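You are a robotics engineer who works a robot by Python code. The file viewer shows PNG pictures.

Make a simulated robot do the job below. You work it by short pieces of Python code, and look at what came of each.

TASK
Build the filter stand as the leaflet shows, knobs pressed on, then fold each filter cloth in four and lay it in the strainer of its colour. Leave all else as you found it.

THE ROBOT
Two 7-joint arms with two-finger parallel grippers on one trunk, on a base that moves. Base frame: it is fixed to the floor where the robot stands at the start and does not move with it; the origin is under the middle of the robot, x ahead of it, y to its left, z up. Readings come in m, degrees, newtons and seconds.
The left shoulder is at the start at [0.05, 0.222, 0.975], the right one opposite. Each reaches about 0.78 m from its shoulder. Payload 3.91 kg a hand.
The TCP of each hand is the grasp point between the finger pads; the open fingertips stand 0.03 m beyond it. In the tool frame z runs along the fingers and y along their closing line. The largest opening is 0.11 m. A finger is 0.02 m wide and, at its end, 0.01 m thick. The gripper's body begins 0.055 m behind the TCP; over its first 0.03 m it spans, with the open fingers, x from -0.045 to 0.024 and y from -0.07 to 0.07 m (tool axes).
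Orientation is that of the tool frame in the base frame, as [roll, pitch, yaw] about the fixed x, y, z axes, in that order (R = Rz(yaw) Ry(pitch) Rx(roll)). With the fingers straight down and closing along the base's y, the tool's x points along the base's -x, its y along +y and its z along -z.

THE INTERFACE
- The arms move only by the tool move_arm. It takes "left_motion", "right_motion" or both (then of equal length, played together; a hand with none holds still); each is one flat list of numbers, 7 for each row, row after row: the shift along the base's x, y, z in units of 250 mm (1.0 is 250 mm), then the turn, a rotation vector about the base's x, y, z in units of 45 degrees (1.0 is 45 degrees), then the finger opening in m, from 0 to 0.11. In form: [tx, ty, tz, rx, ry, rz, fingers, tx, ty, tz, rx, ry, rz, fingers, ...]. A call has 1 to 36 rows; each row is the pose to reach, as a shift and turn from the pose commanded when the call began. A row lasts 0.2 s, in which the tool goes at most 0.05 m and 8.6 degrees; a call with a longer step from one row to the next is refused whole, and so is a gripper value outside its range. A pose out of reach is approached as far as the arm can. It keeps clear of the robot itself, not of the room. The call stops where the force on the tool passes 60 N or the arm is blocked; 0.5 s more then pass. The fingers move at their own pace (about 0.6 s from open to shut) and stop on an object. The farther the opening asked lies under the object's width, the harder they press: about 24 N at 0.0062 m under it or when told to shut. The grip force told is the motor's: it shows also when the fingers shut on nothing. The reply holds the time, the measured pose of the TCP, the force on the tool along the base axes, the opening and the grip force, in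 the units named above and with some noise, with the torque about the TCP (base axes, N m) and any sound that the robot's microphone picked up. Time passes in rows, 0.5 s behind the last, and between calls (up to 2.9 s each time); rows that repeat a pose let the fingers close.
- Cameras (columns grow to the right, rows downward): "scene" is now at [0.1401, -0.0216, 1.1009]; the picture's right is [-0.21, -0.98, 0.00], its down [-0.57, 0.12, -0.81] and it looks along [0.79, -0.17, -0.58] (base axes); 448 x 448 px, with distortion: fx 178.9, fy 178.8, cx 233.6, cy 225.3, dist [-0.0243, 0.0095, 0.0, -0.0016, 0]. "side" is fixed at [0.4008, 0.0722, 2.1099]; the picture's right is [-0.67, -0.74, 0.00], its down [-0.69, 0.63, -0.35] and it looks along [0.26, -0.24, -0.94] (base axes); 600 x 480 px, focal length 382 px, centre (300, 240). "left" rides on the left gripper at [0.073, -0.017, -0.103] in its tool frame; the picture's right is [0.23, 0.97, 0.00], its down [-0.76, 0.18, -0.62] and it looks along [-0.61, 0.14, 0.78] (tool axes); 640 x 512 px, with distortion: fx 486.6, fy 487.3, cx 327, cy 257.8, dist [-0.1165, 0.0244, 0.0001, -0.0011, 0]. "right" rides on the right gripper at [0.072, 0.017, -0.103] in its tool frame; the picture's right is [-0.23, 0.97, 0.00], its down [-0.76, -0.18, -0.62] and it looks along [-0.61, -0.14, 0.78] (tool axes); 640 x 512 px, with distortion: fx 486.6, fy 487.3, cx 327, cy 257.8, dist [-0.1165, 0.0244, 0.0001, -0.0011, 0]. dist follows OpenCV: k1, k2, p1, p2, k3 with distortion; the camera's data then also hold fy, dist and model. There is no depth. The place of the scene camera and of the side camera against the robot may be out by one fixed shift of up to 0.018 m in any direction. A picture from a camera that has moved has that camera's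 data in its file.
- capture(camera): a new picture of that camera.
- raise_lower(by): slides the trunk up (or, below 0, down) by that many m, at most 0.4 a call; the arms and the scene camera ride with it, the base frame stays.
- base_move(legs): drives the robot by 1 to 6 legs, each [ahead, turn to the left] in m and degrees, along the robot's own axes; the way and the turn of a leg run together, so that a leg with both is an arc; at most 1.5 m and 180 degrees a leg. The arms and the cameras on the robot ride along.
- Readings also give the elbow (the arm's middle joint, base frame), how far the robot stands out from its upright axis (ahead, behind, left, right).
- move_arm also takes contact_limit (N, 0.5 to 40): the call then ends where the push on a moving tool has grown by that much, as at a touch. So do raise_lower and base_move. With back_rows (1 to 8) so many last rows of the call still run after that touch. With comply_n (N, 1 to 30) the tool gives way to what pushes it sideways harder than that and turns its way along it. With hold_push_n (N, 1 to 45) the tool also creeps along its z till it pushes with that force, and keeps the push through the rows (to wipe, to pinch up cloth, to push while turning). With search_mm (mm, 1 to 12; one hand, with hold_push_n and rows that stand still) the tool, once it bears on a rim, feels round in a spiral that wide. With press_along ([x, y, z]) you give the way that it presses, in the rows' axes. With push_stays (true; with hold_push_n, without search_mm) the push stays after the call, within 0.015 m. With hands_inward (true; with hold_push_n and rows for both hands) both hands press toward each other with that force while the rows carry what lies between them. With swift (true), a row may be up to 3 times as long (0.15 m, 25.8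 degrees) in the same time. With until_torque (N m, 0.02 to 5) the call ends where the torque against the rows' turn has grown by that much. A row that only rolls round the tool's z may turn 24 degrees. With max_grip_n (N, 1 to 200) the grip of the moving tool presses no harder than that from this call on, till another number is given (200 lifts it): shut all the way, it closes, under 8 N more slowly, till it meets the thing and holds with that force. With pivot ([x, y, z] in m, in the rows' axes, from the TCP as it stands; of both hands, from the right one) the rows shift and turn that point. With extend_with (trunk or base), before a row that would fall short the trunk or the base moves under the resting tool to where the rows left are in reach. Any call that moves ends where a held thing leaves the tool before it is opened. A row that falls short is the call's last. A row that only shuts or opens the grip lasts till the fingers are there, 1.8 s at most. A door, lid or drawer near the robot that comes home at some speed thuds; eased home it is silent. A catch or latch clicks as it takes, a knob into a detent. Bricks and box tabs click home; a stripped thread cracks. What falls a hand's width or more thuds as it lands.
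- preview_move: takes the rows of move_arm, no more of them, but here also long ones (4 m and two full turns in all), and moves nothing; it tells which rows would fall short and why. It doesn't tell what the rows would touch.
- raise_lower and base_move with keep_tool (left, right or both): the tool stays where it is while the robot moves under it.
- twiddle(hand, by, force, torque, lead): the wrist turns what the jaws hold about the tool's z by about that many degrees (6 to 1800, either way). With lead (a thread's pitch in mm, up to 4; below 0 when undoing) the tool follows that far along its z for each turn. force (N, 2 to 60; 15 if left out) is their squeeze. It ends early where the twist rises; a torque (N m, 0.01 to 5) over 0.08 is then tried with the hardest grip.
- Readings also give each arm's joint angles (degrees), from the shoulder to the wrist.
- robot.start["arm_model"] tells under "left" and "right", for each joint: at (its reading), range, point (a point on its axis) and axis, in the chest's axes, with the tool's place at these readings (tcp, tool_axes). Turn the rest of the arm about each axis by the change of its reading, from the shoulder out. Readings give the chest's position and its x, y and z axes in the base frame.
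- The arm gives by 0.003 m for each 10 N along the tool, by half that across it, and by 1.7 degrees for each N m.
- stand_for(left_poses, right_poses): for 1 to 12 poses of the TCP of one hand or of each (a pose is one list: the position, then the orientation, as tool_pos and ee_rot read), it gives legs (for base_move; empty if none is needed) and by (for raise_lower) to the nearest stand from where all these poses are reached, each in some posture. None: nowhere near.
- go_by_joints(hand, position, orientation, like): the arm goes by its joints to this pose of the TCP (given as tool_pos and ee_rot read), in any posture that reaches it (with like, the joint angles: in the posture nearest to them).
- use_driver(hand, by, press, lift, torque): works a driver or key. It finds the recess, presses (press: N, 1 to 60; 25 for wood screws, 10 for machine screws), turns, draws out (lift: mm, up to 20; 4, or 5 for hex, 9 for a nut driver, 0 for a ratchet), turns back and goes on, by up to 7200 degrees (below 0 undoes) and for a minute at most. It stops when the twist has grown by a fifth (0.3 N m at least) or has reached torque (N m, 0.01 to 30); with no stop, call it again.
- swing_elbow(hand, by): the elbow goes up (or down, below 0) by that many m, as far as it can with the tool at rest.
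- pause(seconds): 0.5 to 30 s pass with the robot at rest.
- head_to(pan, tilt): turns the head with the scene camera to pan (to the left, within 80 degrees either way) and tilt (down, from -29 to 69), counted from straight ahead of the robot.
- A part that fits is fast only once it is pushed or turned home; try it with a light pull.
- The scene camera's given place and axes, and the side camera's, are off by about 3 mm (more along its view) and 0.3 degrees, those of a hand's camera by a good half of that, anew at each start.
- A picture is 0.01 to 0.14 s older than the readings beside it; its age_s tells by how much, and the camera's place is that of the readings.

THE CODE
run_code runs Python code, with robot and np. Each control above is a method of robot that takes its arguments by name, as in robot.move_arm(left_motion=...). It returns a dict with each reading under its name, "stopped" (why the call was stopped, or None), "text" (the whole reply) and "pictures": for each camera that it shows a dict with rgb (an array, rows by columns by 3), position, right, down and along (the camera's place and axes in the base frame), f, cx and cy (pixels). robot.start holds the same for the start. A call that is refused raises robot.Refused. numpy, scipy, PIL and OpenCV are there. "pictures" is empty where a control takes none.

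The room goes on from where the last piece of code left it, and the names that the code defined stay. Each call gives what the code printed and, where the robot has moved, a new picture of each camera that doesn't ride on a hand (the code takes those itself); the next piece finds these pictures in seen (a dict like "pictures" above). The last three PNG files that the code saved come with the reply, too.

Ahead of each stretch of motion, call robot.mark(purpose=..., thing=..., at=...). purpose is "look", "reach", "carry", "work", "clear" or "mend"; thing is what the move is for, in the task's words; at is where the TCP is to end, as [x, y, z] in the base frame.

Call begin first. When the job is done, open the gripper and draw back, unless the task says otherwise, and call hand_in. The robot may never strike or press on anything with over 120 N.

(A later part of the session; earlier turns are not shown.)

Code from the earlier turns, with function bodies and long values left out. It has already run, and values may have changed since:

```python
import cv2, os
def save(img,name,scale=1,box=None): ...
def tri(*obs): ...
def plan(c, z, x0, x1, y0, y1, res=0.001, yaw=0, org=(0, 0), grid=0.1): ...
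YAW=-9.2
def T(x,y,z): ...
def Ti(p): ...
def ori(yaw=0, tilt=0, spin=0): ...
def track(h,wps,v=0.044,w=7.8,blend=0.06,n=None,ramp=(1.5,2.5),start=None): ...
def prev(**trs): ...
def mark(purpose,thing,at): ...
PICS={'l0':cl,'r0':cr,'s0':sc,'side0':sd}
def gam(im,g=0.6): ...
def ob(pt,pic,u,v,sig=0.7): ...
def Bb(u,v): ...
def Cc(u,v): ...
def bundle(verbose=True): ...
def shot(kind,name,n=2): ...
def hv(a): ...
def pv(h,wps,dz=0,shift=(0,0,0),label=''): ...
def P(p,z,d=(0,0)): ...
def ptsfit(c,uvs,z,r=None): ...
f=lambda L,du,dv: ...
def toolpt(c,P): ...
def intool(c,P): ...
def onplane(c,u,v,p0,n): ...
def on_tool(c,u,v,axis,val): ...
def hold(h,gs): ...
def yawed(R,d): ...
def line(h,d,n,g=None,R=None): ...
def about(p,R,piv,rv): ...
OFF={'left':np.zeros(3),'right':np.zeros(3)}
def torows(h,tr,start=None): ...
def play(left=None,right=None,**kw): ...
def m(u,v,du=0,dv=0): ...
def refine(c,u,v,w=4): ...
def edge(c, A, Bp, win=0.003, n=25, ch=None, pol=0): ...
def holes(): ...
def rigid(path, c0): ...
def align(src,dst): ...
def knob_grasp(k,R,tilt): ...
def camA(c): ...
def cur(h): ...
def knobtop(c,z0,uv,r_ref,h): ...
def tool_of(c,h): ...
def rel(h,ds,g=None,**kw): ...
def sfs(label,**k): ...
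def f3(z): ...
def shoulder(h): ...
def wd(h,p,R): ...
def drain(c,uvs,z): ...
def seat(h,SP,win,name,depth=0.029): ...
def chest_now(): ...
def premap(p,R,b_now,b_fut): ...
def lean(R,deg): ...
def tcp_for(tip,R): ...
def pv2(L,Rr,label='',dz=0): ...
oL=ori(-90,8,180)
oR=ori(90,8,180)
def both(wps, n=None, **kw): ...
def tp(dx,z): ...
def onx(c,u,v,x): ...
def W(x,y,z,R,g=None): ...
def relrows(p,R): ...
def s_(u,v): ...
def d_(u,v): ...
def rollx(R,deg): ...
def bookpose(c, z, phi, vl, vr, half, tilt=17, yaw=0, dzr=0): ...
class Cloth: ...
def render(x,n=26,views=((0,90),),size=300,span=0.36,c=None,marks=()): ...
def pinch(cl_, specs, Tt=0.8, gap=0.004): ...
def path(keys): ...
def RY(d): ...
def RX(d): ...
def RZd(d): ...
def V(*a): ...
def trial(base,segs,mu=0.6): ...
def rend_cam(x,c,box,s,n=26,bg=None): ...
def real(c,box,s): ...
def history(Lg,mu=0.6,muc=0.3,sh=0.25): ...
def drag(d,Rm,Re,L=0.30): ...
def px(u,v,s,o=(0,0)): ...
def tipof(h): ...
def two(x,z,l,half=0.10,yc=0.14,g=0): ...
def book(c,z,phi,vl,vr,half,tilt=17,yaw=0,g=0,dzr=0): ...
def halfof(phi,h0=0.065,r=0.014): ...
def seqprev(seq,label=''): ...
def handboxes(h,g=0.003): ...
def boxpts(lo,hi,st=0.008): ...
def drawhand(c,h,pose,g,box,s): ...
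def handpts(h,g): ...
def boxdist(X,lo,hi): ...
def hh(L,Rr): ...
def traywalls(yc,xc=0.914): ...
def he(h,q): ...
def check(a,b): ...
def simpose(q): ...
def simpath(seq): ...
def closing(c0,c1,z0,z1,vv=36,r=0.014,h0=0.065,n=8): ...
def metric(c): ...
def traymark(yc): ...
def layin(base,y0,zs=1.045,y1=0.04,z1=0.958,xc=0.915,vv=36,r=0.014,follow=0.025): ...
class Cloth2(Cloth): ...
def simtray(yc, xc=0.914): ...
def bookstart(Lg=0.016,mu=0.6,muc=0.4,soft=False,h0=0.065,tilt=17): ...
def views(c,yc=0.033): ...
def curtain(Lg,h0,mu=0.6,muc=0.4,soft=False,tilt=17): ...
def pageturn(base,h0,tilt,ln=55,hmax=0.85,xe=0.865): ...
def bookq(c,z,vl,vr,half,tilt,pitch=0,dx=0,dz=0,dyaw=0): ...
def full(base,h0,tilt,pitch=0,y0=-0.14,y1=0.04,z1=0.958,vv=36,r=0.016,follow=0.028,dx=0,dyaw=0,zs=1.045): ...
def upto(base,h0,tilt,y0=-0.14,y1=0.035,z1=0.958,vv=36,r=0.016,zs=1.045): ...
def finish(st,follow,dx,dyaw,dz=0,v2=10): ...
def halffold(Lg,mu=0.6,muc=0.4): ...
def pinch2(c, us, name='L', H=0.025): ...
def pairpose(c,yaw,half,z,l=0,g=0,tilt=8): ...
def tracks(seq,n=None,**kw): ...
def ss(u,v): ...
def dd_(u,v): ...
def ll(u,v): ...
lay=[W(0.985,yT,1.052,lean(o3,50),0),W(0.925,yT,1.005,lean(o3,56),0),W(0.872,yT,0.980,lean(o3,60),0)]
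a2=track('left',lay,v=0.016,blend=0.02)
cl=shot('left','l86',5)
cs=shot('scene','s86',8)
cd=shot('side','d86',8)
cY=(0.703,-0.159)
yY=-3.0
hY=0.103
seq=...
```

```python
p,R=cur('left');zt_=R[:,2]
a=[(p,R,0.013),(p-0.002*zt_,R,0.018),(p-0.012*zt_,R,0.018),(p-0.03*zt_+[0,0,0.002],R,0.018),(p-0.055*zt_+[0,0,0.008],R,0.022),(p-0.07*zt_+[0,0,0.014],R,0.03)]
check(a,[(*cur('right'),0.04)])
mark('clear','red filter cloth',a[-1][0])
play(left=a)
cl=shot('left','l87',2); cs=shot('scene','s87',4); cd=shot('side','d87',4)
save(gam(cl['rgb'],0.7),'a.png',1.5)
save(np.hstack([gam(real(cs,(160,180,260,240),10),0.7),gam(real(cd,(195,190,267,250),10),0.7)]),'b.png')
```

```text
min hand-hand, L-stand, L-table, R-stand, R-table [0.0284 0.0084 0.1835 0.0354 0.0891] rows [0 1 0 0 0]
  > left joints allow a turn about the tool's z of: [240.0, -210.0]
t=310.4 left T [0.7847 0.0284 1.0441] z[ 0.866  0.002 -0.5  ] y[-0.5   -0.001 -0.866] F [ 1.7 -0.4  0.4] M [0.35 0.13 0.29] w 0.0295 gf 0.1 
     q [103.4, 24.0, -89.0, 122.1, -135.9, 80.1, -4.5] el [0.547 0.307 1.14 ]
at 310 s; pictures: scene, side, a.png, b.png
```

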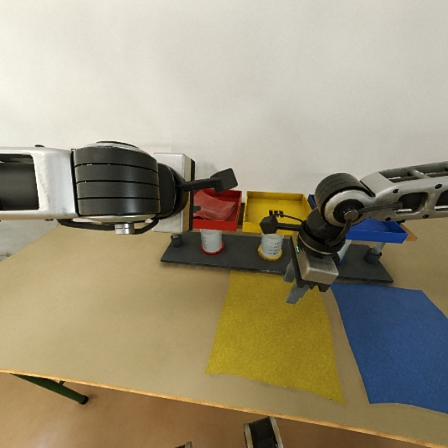

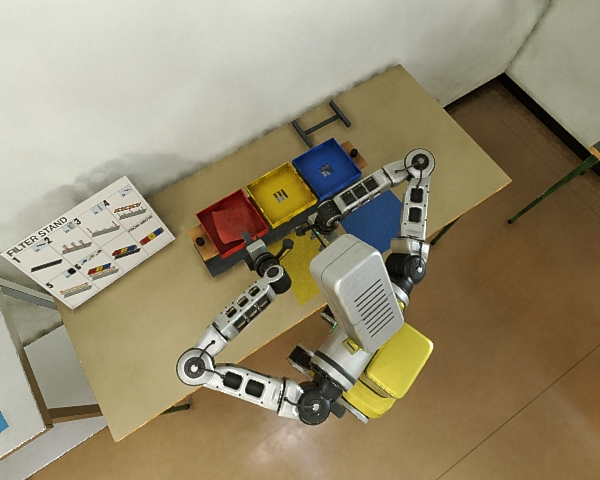

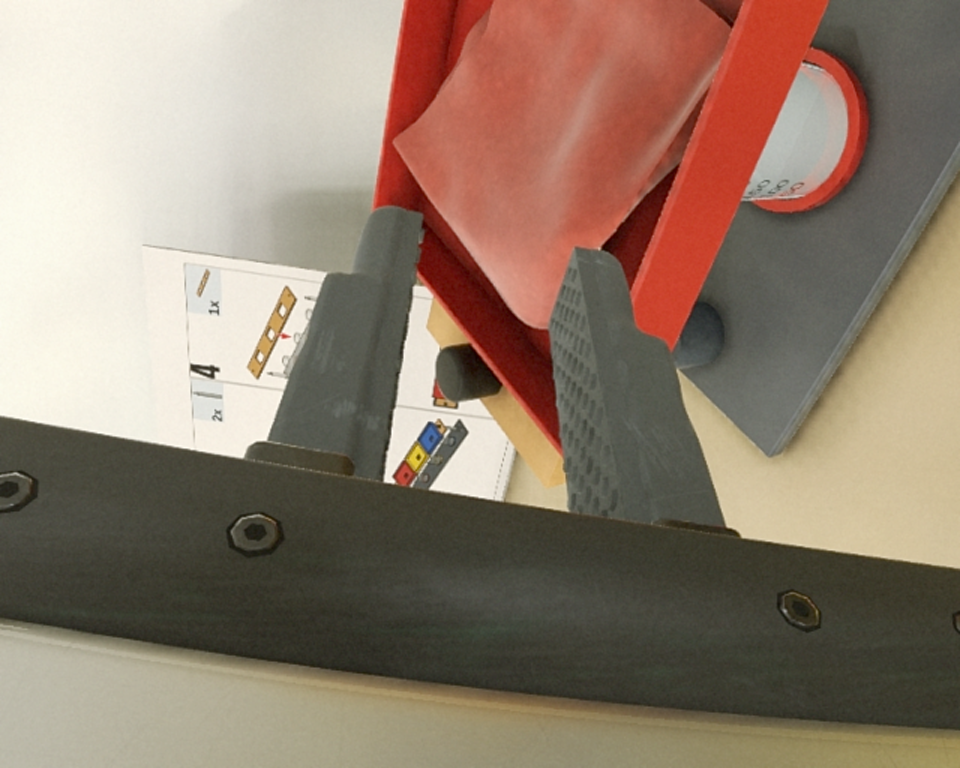

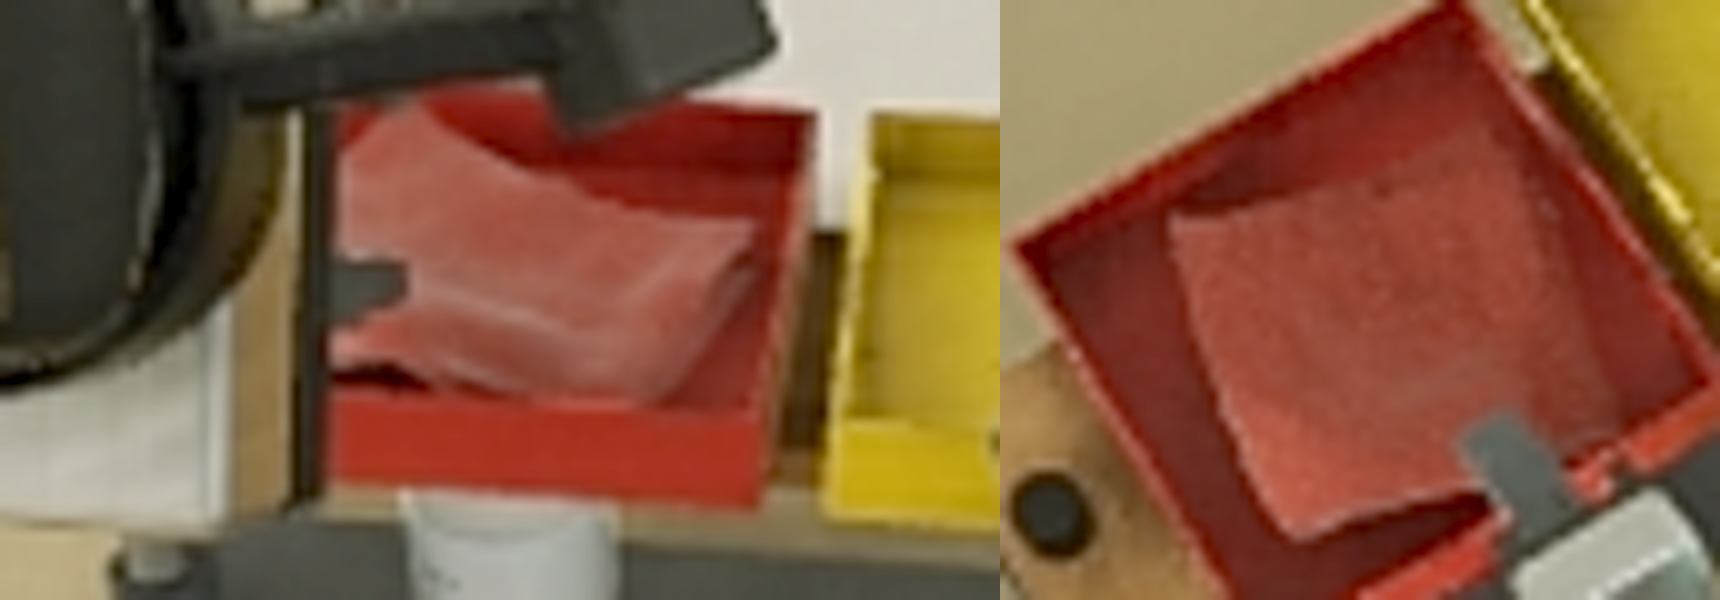

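```python
q=pairpose(cY,yY,hY,0.815,g=0.04)
a=track('left',[W(0.745,0.0,1.0,lean(oL,32),0.04),W(0.712,-0.045,0.90,lean(q[0][1],5),0.04),q[0]],blend=0.04)
b=track('right',[W(0.70,-0.255,0.85,q[1][1],0.04),q[1]],blend=0.03,n=9)
check(a,b);r=prev(left=a,right=b+[b[-1]]*(len(a)-len(b)))
if 'every row' in r['text']:
    mark('reach','yellow filter cloth',q[1][0])
    play(left=a,right=b)
    cr=shot('right','r88',2); cl=shot('left','l88',2); cs=shot('scene','s88',4); cd=shot('side','d88',4)
    save(np.hstack([plan(c,0.780,0.54,0.87,-0.34,0.03,0.0006,yaw=YAW,grid=0.05) for c in (cl,cr)]),'a.png')
    save(np.hstack([plan(c,0.780,0.54,0.87,-0.34,0.03,0.0006,yaw=YAW,grid=0.05) for c in (PICS['s50'],cs)]),'b.png')
```

```text
min hand-hand, L-stand, L-table, R-stand, R-table [0.0379 0.0456 0.0346 0.0367 0.0346] rows [10 10 10  0  8]
PREVIEW {'left': 11, 'right': 11} every row is in reach
  > left joints allow a turn about the tool's z of: [150.0, -190.0]
  > right joints allow a turn about the tool's z of: [180.0, -160.0]
t=313.1 left T [ 0.7093 -0.0518  0.8443] z[-0.002 -0.143 -0.99 ] y[-0.999  0.052 -0.005] F [-1.6 -1.1  0.8] M [ 0.21 -0.17  0.01] w 0.0392 gf 0.1 
     q [85.6, 8.3, -93.2, 97.6, -91.8, 79.1, -22.8] el [0.596 0.239 1.05 ]
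t=313.1 right T [ 0.6972 -0.266   0.8447] z[ 0.009  0.135 -0.991] y[ 0.999 -0.051  0.002] F [ 0.2 -1.3  1.8] M [-0.01  0.02  0.1 ] w 0.0403 gf 0.0 
     q [116.3, 84.5, -128.1, 141.3, -96.2, 73.0, -11.8] el [ 0.607 -0.563  1.083]
at 313 s; pictures: scene, side, a.png, b.png
```

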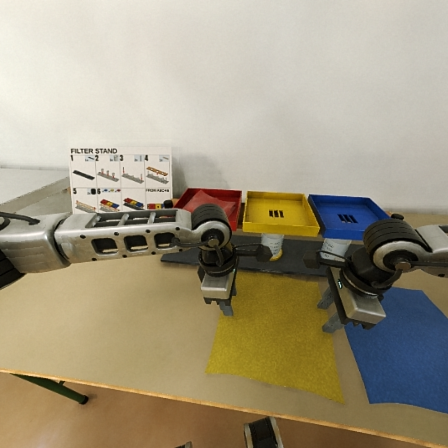

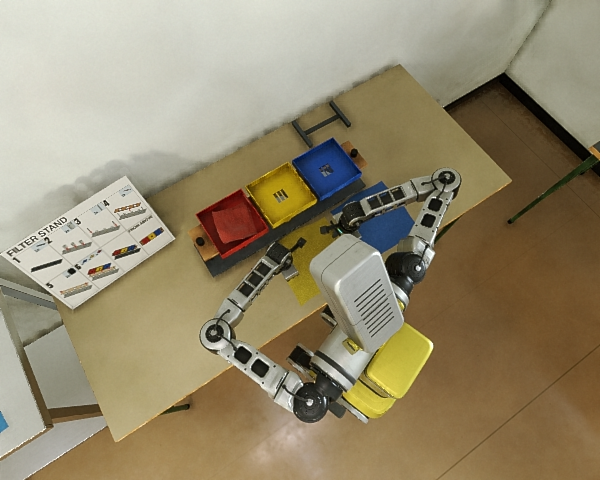

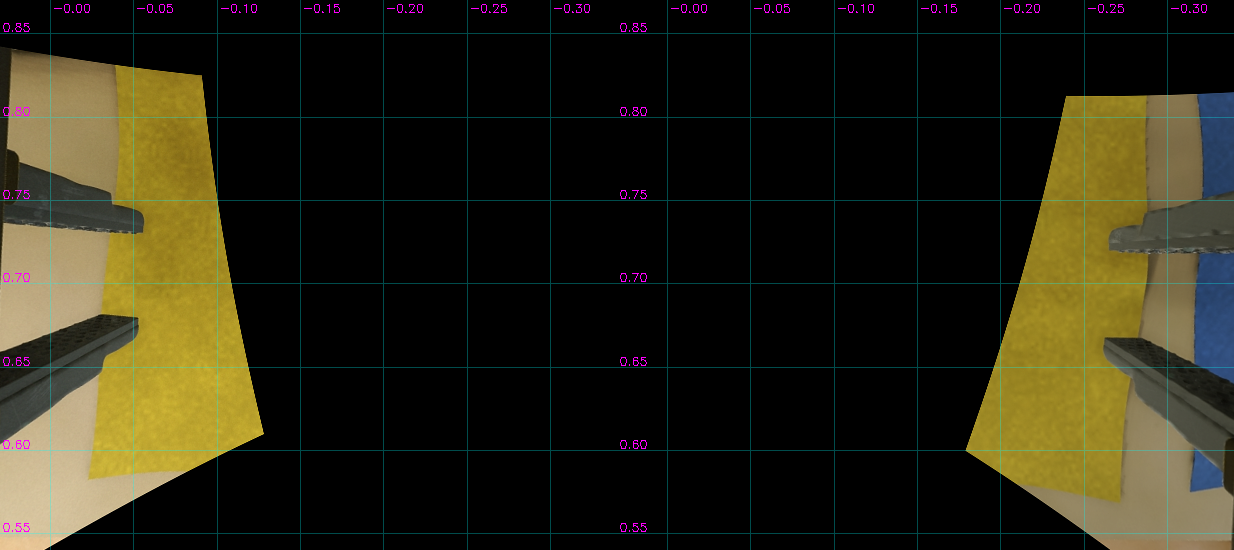

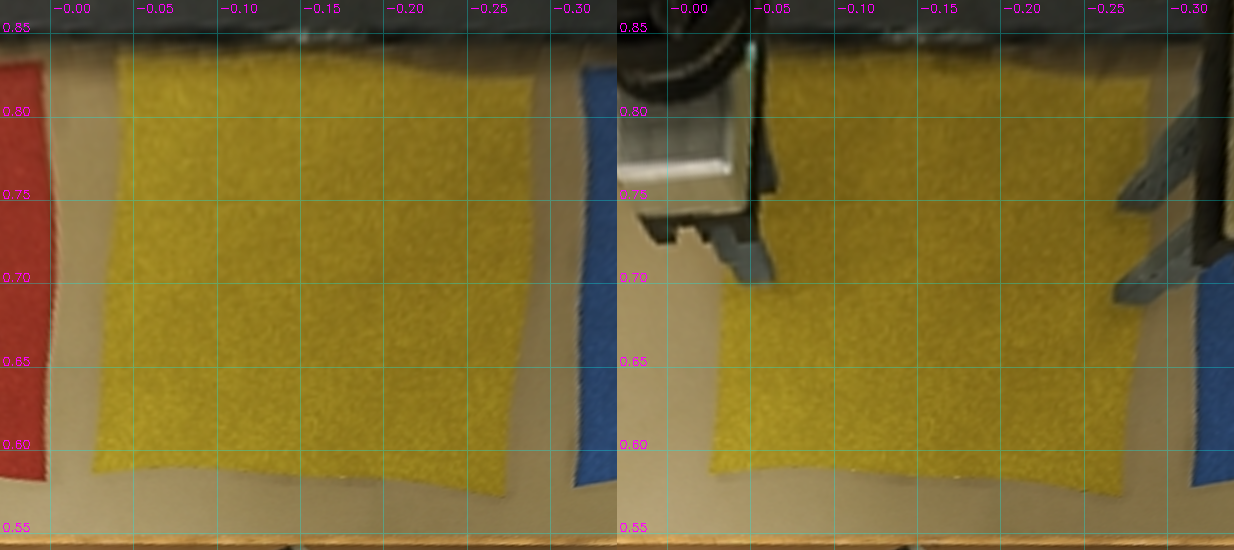

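```python
cY=(0.7045,-0.160)
a,b=tracks([pairpose(cY,yY,hY,0.7845,g=0.04)],n=3)
mark('reach','yellow filter cloth',b[-1][0])
play(left=a,right=b,quiet=True)
gs=[0.04]*5+[0.031,0.022,0.013,0,0]
mark('work','yellow filter cloth',b[-1][0]-[0,0,0.003])
r=play(left=hold('left',gs),right=hold('right',gs),hold_push_n=7,press_along=[0,0,-1],max_grip_n=10)
cl=shot('left','l89',2); cr=shot('right','r89',2); cs=shot('scene','s89',3)
save(np.hstack([cl['rgb'],cr['rgb']]),'a.png')
save(plan(cs,0.781,0.54,0.87,-0.34,0.03,0.0006,yaw=YAW,grid=0.05),'b.png')
```

```text
> left joints allow a turn about the tool's z of: [140.0, -200.0]
  > right joints allow a turn about the tool's z of: [180.0, -160.0]
t=323.0 left T [ 0.7103 -0.0534  0.8119] z[-0.003 -0.139 -0.99 ] y[-0.999  0.048 -0.003] F [-0.3 -0.2  6.5] M [ 0.2  -0.08  0.08] w 0.0022 gf 9.7 
     q [82.2, 7.5, -95.8, 95.6, -95.3, 76.6, -23.3] el [0.596 0.235 1.033]
t=323.0 right T [ 0.6986 -0.2664  0.811 ] z[ 0.012  0.135 -0.991] y[ 0.999 -0.05   0.005] F [ 1.7 -0.9  5.5] M [-0.22  0.28  0.07] w 0.0103 gf 11.3 
     q [101.9, 83.1, -122.3, 139.2, -103.7, 68.0, -11.0] el [ 0.614 -0.559  1.075]
at 323 s; pictures: scene, side, a.png, b.png
```

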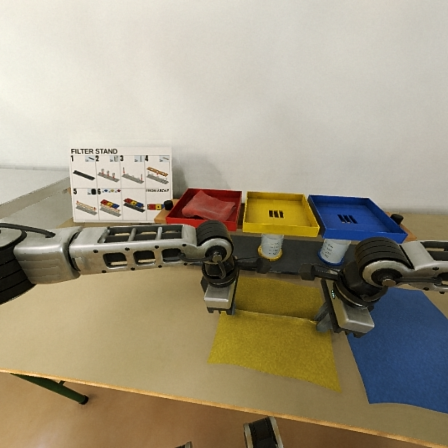

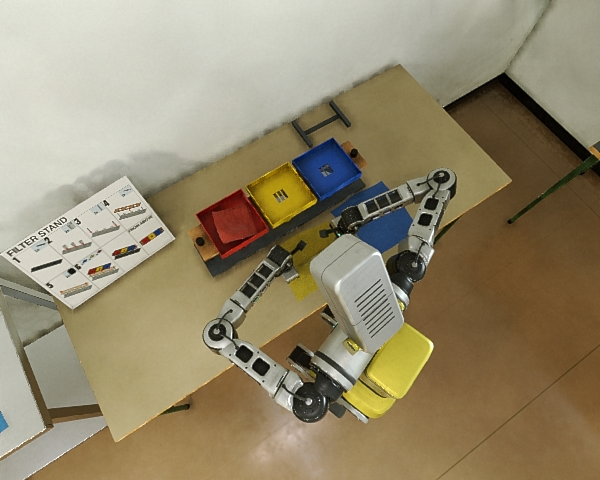

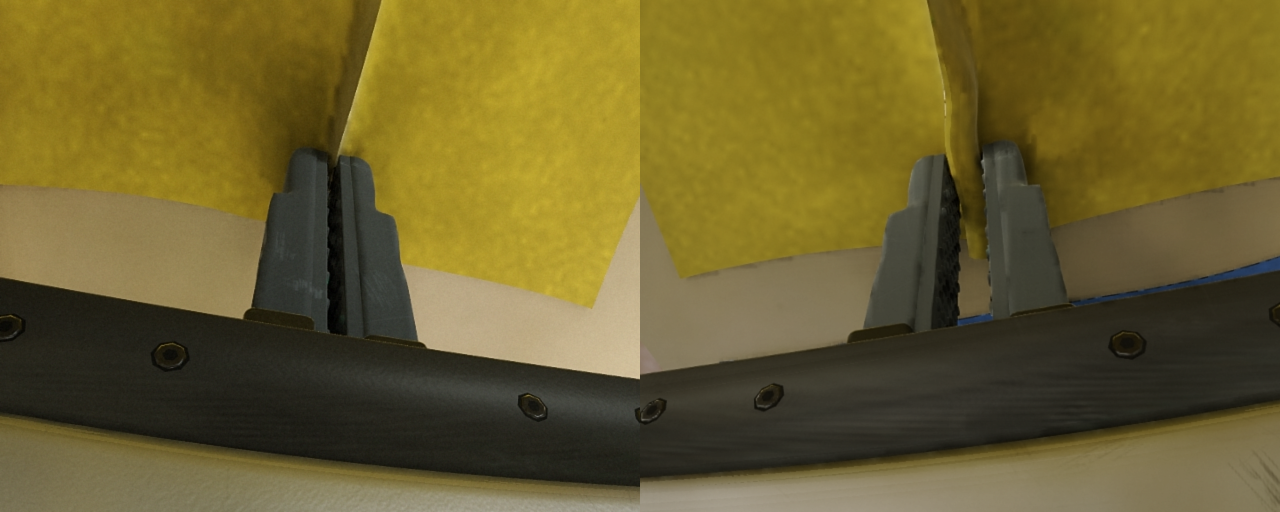

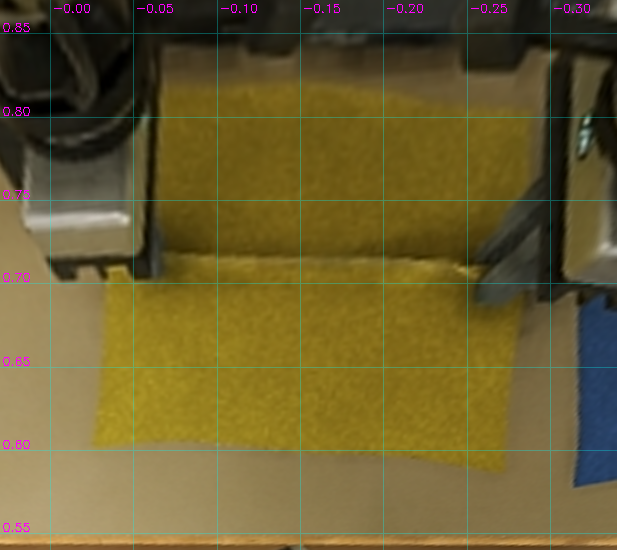

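```python
OFF['right']=np.array([0,0,-0.003])
p,R=cur('right')
r=play(right=[(p-[0,0,0.0015],R,0),(p-[0,0,0.0005],R,0),(p,R,0),(p,R,0)],max_grip_n=20)
cr=shot('right','r90',2)
save(gam(cr['rgb'],0.8),'a.png',3,box=(200,0,440,330))
```

```text
> right joints allow a turn about the tool's z of: [180.0, -160.0]
t=323.9 right T [ 0.6989 -0.2669  0.8115] z[ 0.007  0.141 -0.99 ] y[ 0.999 -0.049 -0.   ] F [ 0.4  0.5 -0.3] M [-0.28  0.16 -0.06] w 0.0095 gf 17.0 
     q [102.0, 83.4, -122.1, 139.0, -103.0, 67.9, -11.7] el [ 0.612 -0.56   1.075]
at 324 s; pictures: scene, side, a.png
```

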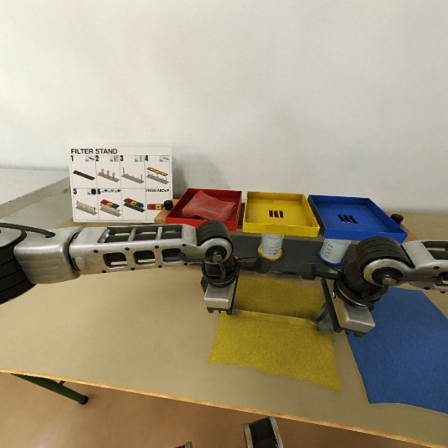

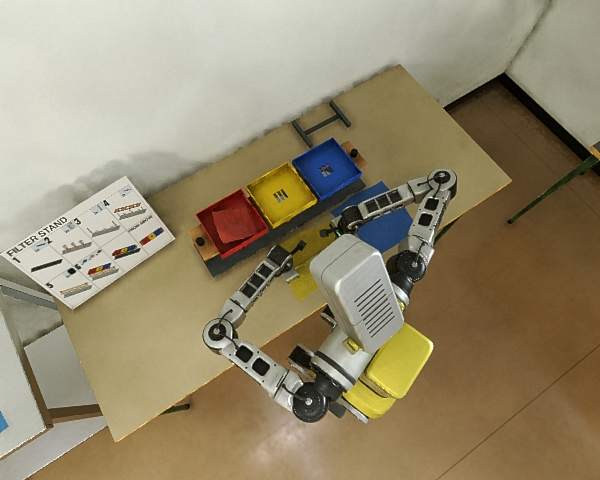

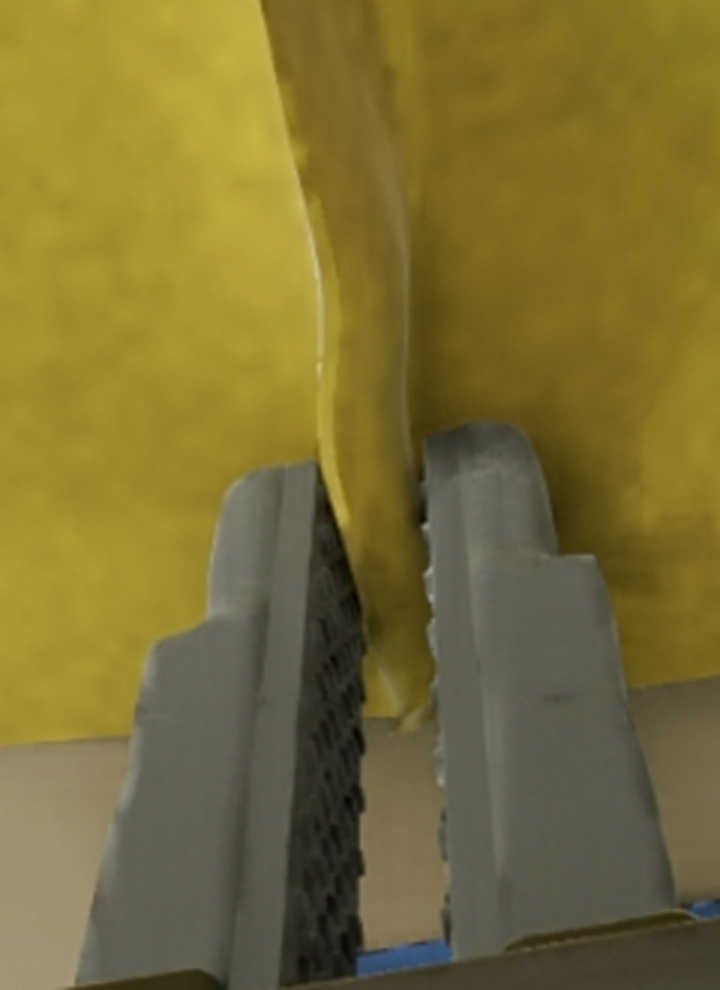

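```python
OFF['left']=np.array([0,0,-0.003])
yF=0.10
a,b=tracks([pairpose(cY,yY,hY,0.85,3),pairpose((0.725,-0.13),-1,hY,0.912,7),pairpose((0.745,yF),0,hY,0.905,10)],v=0.026,ramp=(3,4),blend=0.04)
check(a,b);r=prev(left=a,right=b)
if 'every row' in r['text']:
    mark('work','yellow filter cloth',b[-1][0])
    r=play(left=a,right=b)
    cl=shot('left','l91',1); cr=shot('right','r91',1); cs=shot('scene','s91',2)
    save(np.hstack([cl['rgb'],cr['rgb']]),'a.png'); save(real(cs,(70,210,250,330),5),'b.png')
```

```text
min hand-hand, L-stand, L-table, R-stand, R-table [0.0375 0.0446 0.006  0.0427 0.0055] rows [ 0  5  0 17  0]
PREVIEW {'left': 18, 'right': 18} every row is in reach
  > left joints allow a turn about the tool's z of: [110.0, -230.0]
  > right joints allow a turn about the tool's z of: [160.0, -180.0]
t=327.9 left T [0.7397 0.2075 0.9335] z[ 0.164 -0.131 -0.978] y[-0.986  0.003 -0.165] F [ 0.4 -2.5  0. ] M [0.22 0.02 0.16] w 0.0022 gf 10.2 
     q [91.0, 46.2, -82.8, 100.8, -87.2, 85.5, -54.9] el [0.466 0.383 1.081]
t=327.9 right T [ 0.7401 -0.007   0.9346] z[ 0.169  0.137 -0.976] y[ 0.985 -0.004  0.17 ] F [ 1.2 -0.2  0.7] M [0.1  0.06 0.09] w 0.0095 gf 16.9 
     q [110.3, 25.0, -102.9, 112.0, -86.0, 74.4, 14.7] el [ 0.751 -0.316  1.166]
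at 328 s; pictures: scene, side, a.png, b.png
```

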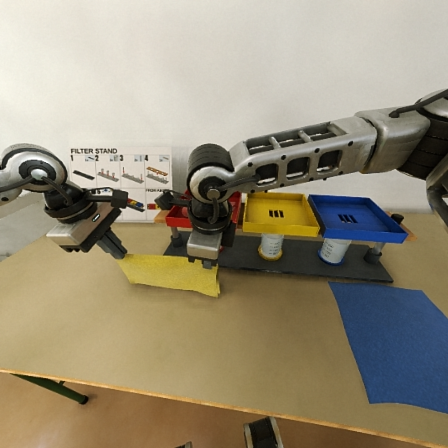

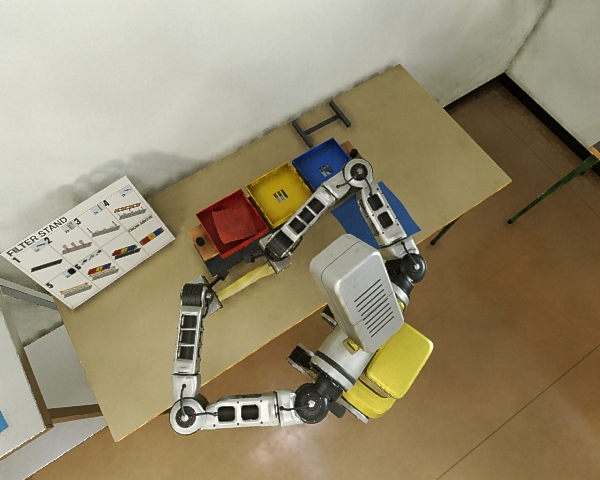

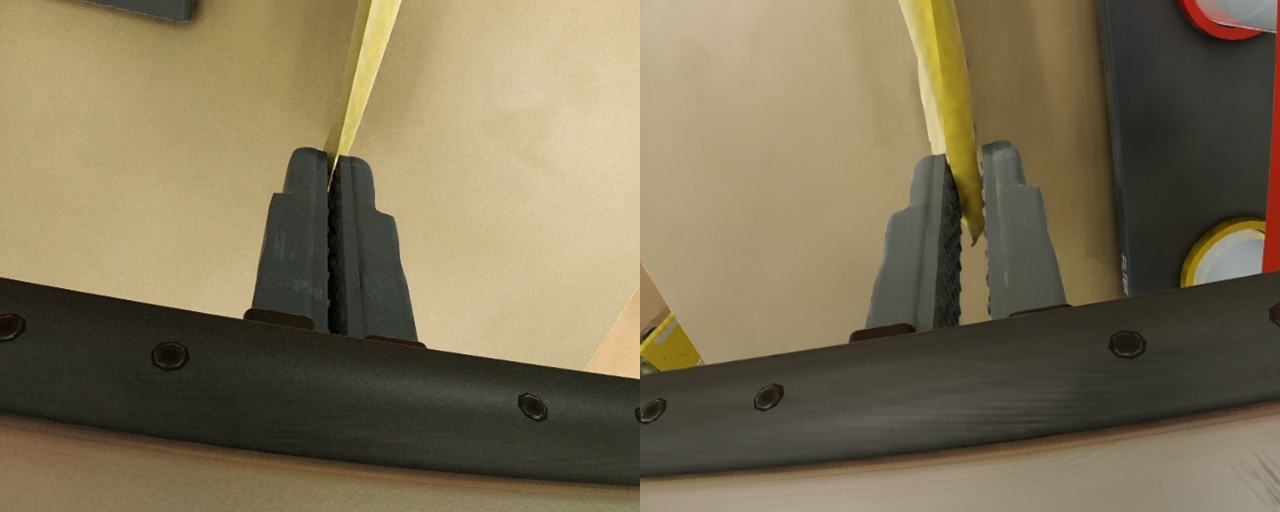

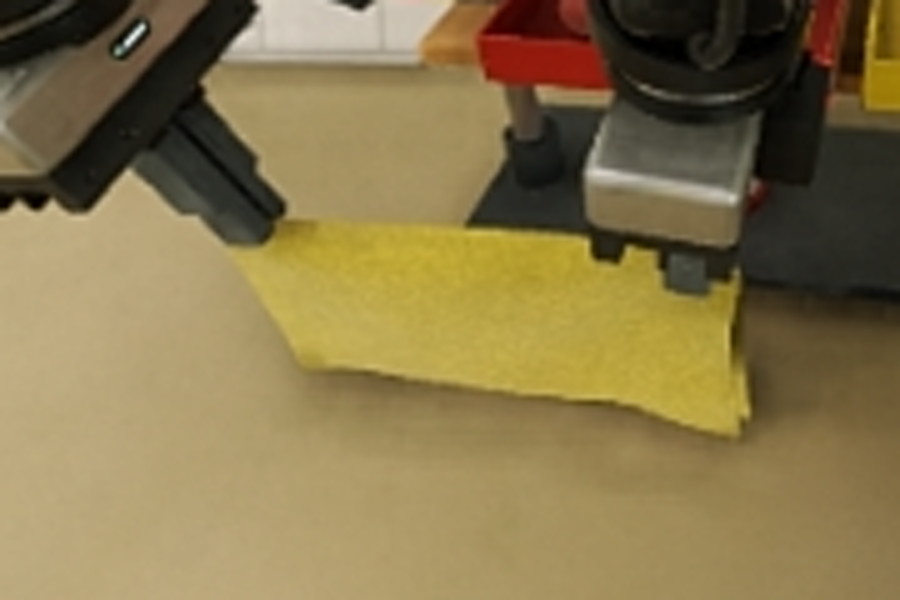

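```python
a,b=tracks([pairpose((0.722,yF),0,hY,0.885,13),pairpose((0.642,yF),0,hY,0.808,22),pairpose((0.618,yF),0,hY,0.793,25)],v=0.017,blend=0.02)
check(a,b);r=prev(left=a,right=b)
if 'every row' in r['text']:
    mark('work','yellow filter cloth',b[-1][0])
    r=play(left=a,right=b)
    cl=shot('left','l92',2); cr=shot('right','r92',2); cd=shot('side','d92',3)
    save(np.hstack([cl['rgb'],cr['rgb']]),'a.png')
    save(plan(cd,0.782,0.54,0.80,-0.07,0.28,0.0006,yaw=YAW,grid=0.05),'b.png')
```

```text
min hand-hand, L-stand, L-table, R-stand, R-table [0.0372 0.0814 0.0075 0.0435 0.0075] rows [ 0  0 12  0 12]
PREVIEW {'left': 13, 'right': 13} every row is in reach
  > left joints allow a turn about the tool's z of: [130.0, -220.0]
  > right joints allow a turn about the tool's z of: [130.0, -170.0]
t=331.1 left T [0.605  0.2067 0.8198] z[ 0.418 -0.142 -0.897] y[-0.906  0.001 -0.422] F [-0.4 -2.   1.3] M [0.22 0.16 0.34] w 0.0022 gf 10.0 
     q [70.1, 76.3, -90.5, 138.1, -121.1, 57.1, -42.7] el [0.31  0.418 1.044]
t=331.1 right T [ 0.6053 -0.0076  0.8198] z[ 0.421  0.138 -0.896] y[0.905 0.002 0.426] F [2.  0.4 0.7] M [0.23 0.15 0.09] w 0.0095 gf 17.0 
     q [101.4, -1.6, -116.0, 130.1, -117.8, 81.5, 64.3] el [ 0.736 -0.18   1.125]
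at 331 s; pictures: scene, side, a.png, b.png
```

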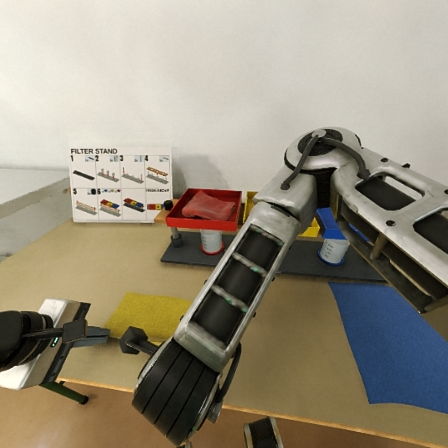

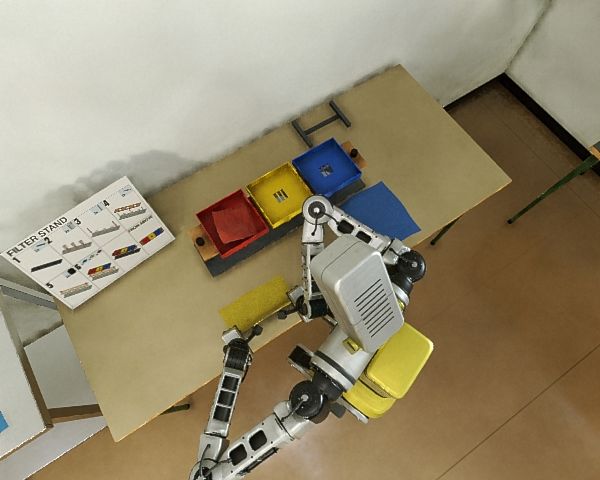

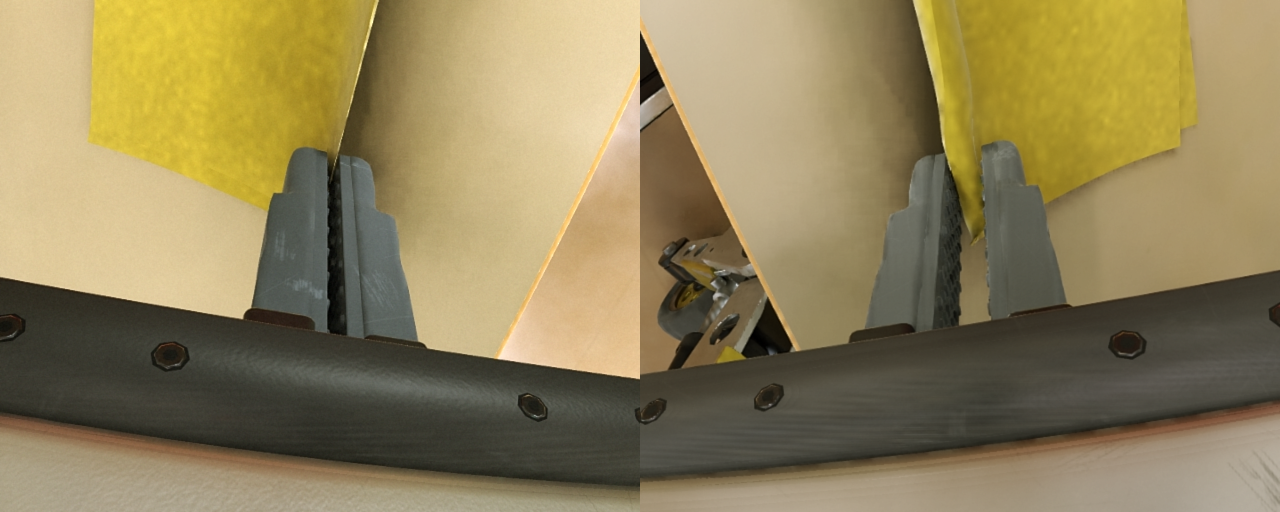

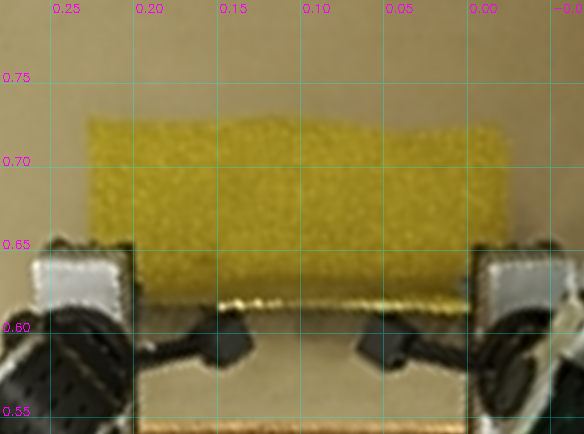

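```python
pL,RL=cur('left');pR,RR=cur('right')
a0=relrows(pL,RL)+[(pL+T(-0.022,0,0.022),RL,0.024)];b0=relrows(pR,RR)+[(pR+T(-0.022,0,0.022),RR,0.024)]
b0[0]=(pR,RR,0.016)
mark('clear','yellow filter cloth',a0[-1][0])
play(left=a0,right=b0,quiet=True)
o2=ori(0,0,180)
a1=track('left',[W(0.618,0.165,0.86,lean(ori(-55,4,180),14),0.052),W(0.668,0.101,0.835,o2,0.052)],blend=0.03)
b1=track('right',[W(0.64,-0.07,0.87,lean(oR,14),0.04),W(0.725,-0.20,0.87,oR,0.04)],blend=0.04,n=len(a1))
check(a1,b1)
mark('reach','yellow filter cloth',a1[-1][0])
play(left=a1,right=b1)
cl=shot('left','l93',2); cs=shot('scene','s93',4); cd=shot('side','d93',4)
save(np.hstack([cl['rgb'],cv2.resize(cs['rgb'][170:370,40:290],(640,512),interpolation=cv2.INTER_CUBIC)]),'c.png')
save(np.hstack([plan(c,0.782,0.54,0.80,-0.07,0.26,0.0007,yaw=YAW,grid=0.05) for c in (cl,cs,cd)]),'b.png')
```

```text
min hand-hand, L-stand, L-table, R-stand, R-table [0.0396 0.056  0.0282 0.031  0.0282] rows [ 0 14  0 14  0]
  > left joints allow a turn about the tool's z of: [230.0, -110.0]
  > right joints allow a turn about the tool's z of: [180.0, -160.0]
t=336.5 left T [0.6684 0.1014 0.8645] z[ 0.004  0.003 -1.   ] y[-0.003 -1.    -0.003] F [-1.3 -1.  -0.1] M [ 0.13 -0.18  0.  ] w 0.052 gf 0.2 
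     q [80.9, 33.8, -83.9, 115.5, -96.7, 94.3, 61.9] el [0.516 0.345 1.036]
t=336.5 right T [ 0.7256 -0.2035  0.8997] z[-0.     0.139 -0.99 ] y[ 1.     0.002 -0.   ] F [ 0.  -0.9  0.8] M [-0.31 -0.03 -0.02] w 0.0398 gf 0.1 
     q [110.0, 68.1, -109.0, 133.6, -83.9, 76.8, -7.2] el [ 0.672 -0.513  1.113]
at 336 s; pictures: scene, side, c.png, b.png
```

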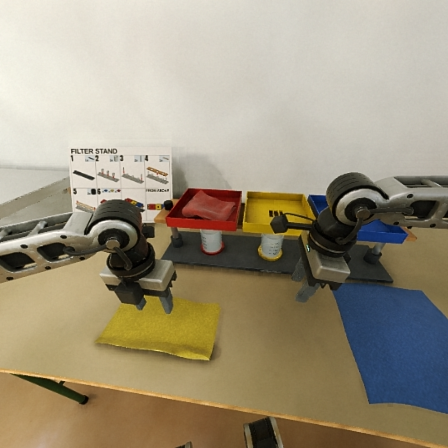

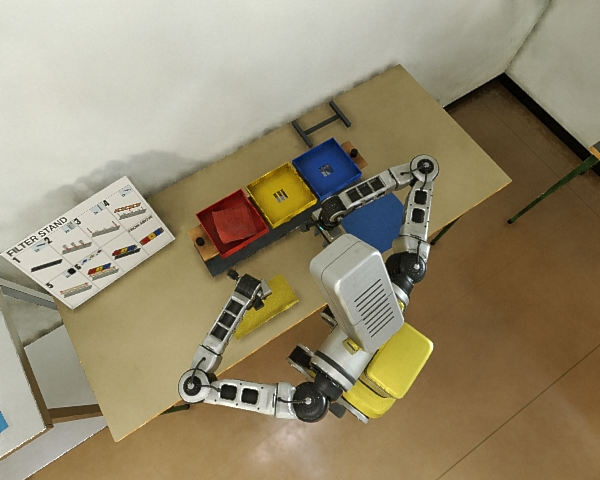

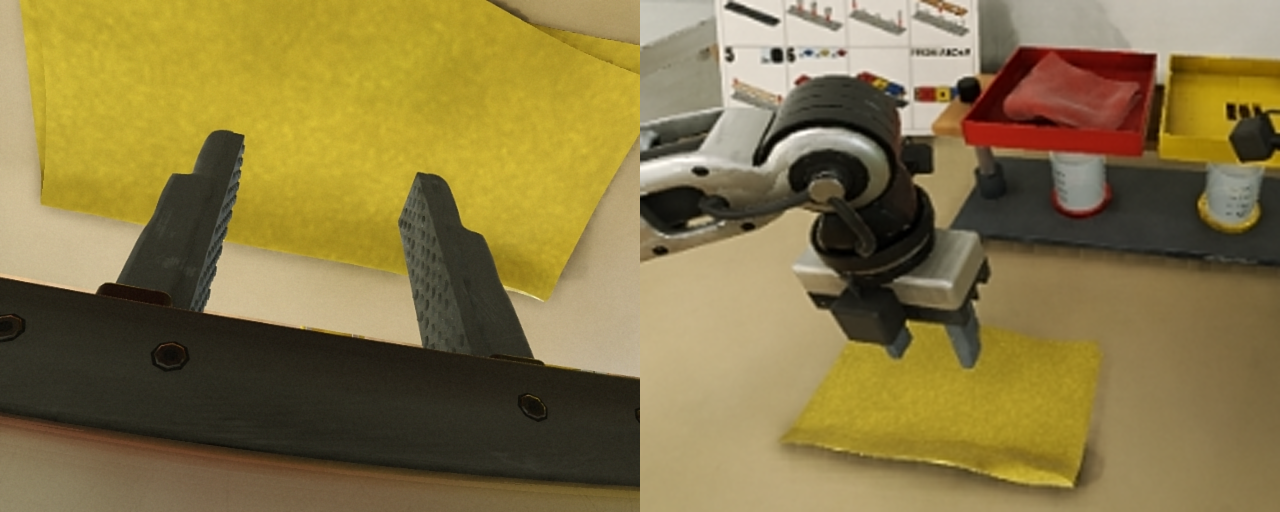

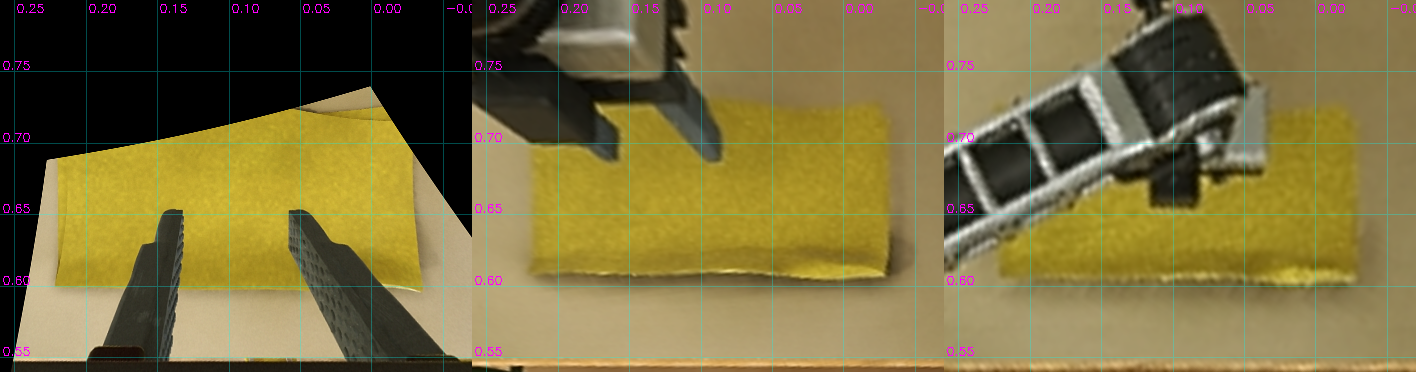

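```python
tip2=T(0.665,0.0965,0.779)
aL=tcp_for(tip2+[0,0,0.005],o2)
mark('reach','yellow filter cloth',aL)
play(left=track('left',[(aL,o2,0.052)],n=4),quiet=True)
gs=[0.052]*5+[0.044,0.036,0.028,0.020,0.013,0,0]
mark('work','yellow filter cloth',aL-[0,0,0.003])
r=play(left=hold('left',gs),hold_push_n=8,press_along=[0,0,-1],max_grip_n=20)
cl=shot('left','l94',3); cs=shot('scene','s94',4); cd=shot('side','d94',4)
save(np.hstack([cl['rgb'],cv2.resize(cs['rgb'][220:420,40:290],(640,512),interpolation=cv2.INTER_CUBIC)]),'c.png')
save(np.hstack([plan(c,0.782,0.54,0.80,-0.07,0.26,0.0007,yaw=YAW,grid=0.05) for c in (cl,cs,cd)]),'b.png')
save(gam(cl['rgb'],0.9),'a.png',3,box=(230,0,480,330))
```

```text
> left joints allow a turn about the tool's z of: [230.0, -110.0]
t=340.7 left T [0.6654 0.0964 0.8112] z[ 0. -0. -1.] y[ 0.002 -1.     0.   ] F [0.3 0.5 7.7] M [ 0.06 -0.06  0.04] w 0.0097 gf 18.7 
     q [75.1, 33.2, -88.0, 114.2, -103.9, 89.4, 62.0] el [0.514 0.342 1.009]
at 341 s; pictures: scene, side, c.png, b.png, a.png
```

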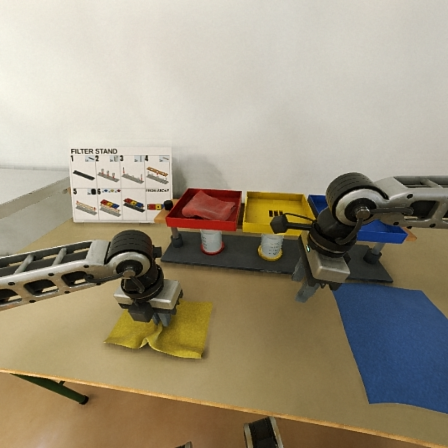

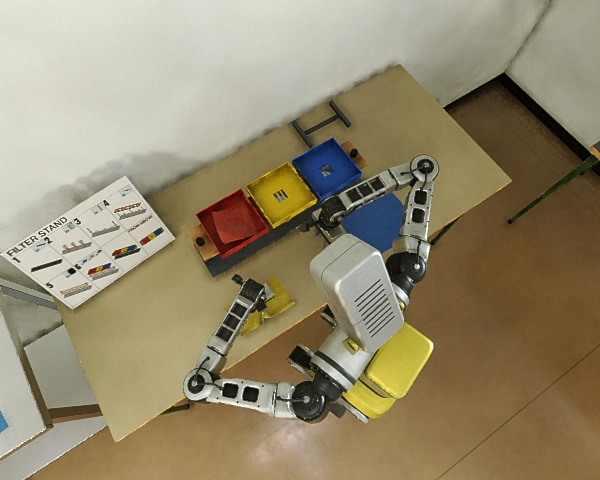

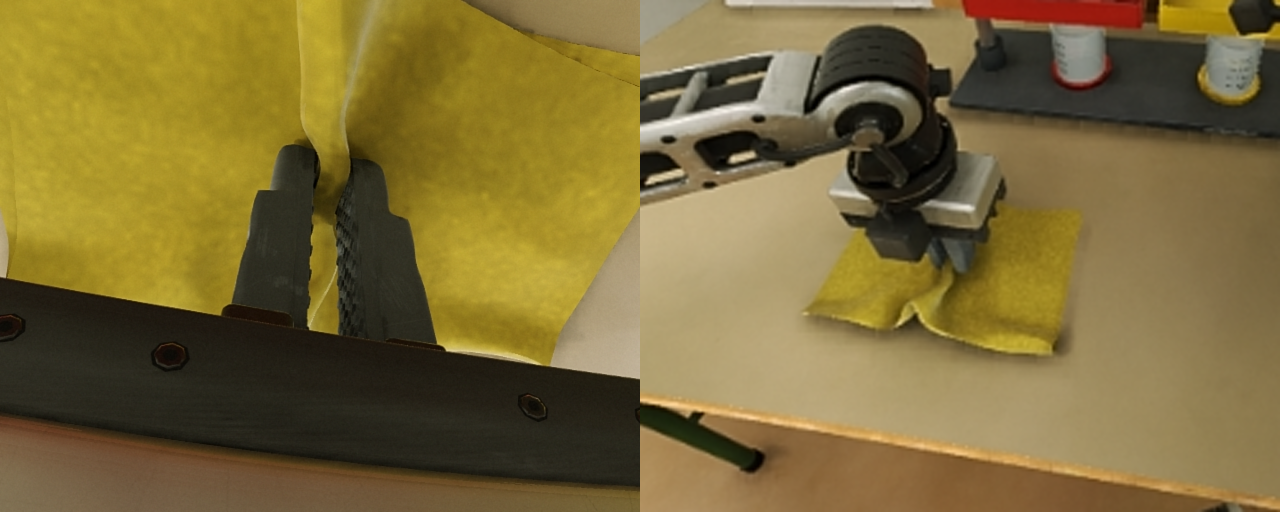

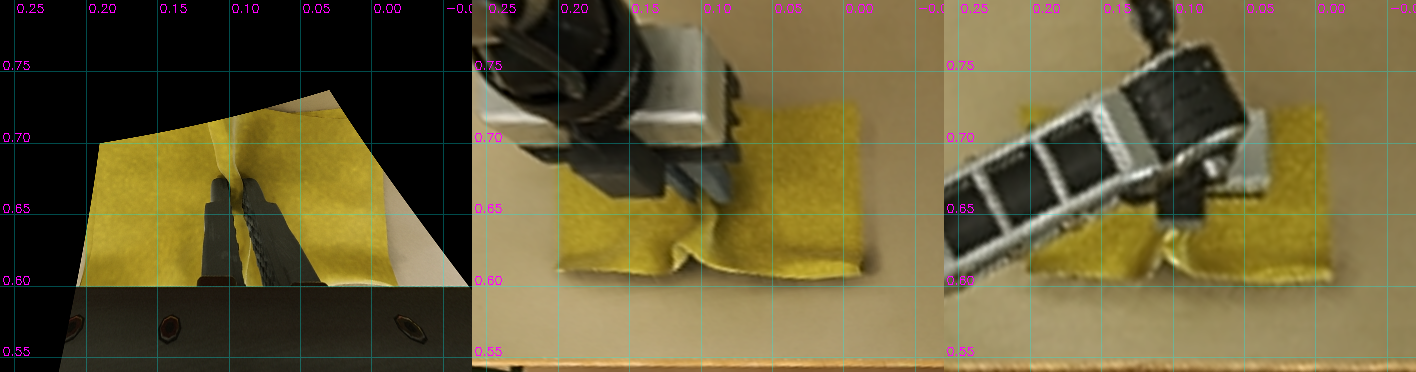

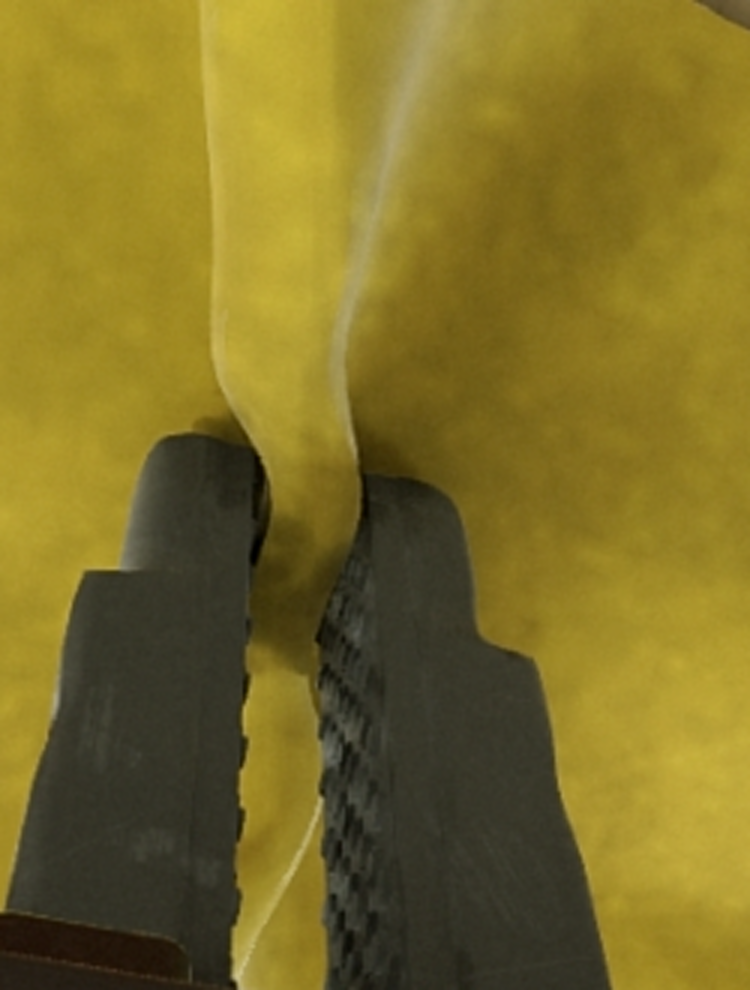

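```python
OFF['left']=np.array([0,0,-0.003])
p,R=cur('left')
a=[(p+T(0,0,0.003),R,0),(p+T(0,-0.002,0.004),R,0.016),(p+T(0,-0.005,0.004),R,0.024),(p+T(0,-0.005,0.002),R,0.024)]
mark('mend','yellow filter cloth',a[-1][0])
play(left=a,quiet=True)
c0=shot('left','l95',1)
gs=[0.024]*4+[0.018,0.013,0,0]
r=play(left=hold('left',gs),hold_push_n=8,press_along=[0,0,-1],max_grip_n=20)
cl=shot('left','l96',3); cs=shot('scene','s96',4); cd=shot('side','d96',4)
save(np.hstack([cl['rgb'],cv2.resize(cs['rgb'][220:420,40:290],(640,512),interpolation=cv2.INTER_CUBIC)]),'c.png')
save(np.hstack([gam(real(c,(230,0,480,330),2.5),0.9) for c in (c0,cl)]),'a.png')
```

```text
> left joints allow a turn about the tool's z of: [230.0, -110.0]
t=344.2 left T [0.6651 0.0918 0.8112] z[ 0.005  0.002 -1.   ] y[ 0.003 -1.    -0.002] F [-0.5 -0.4  9. ] M [ 0.21 -0.13 -0.05] w 0.0101 gf 18.3 
     q [74.9, 32.5, -88.0, 114.4, -104.4, 89.6, 62.9] el [0.516 0.339 1.008]
at 344 s; pictures: scene, side, c.png, a.png
```

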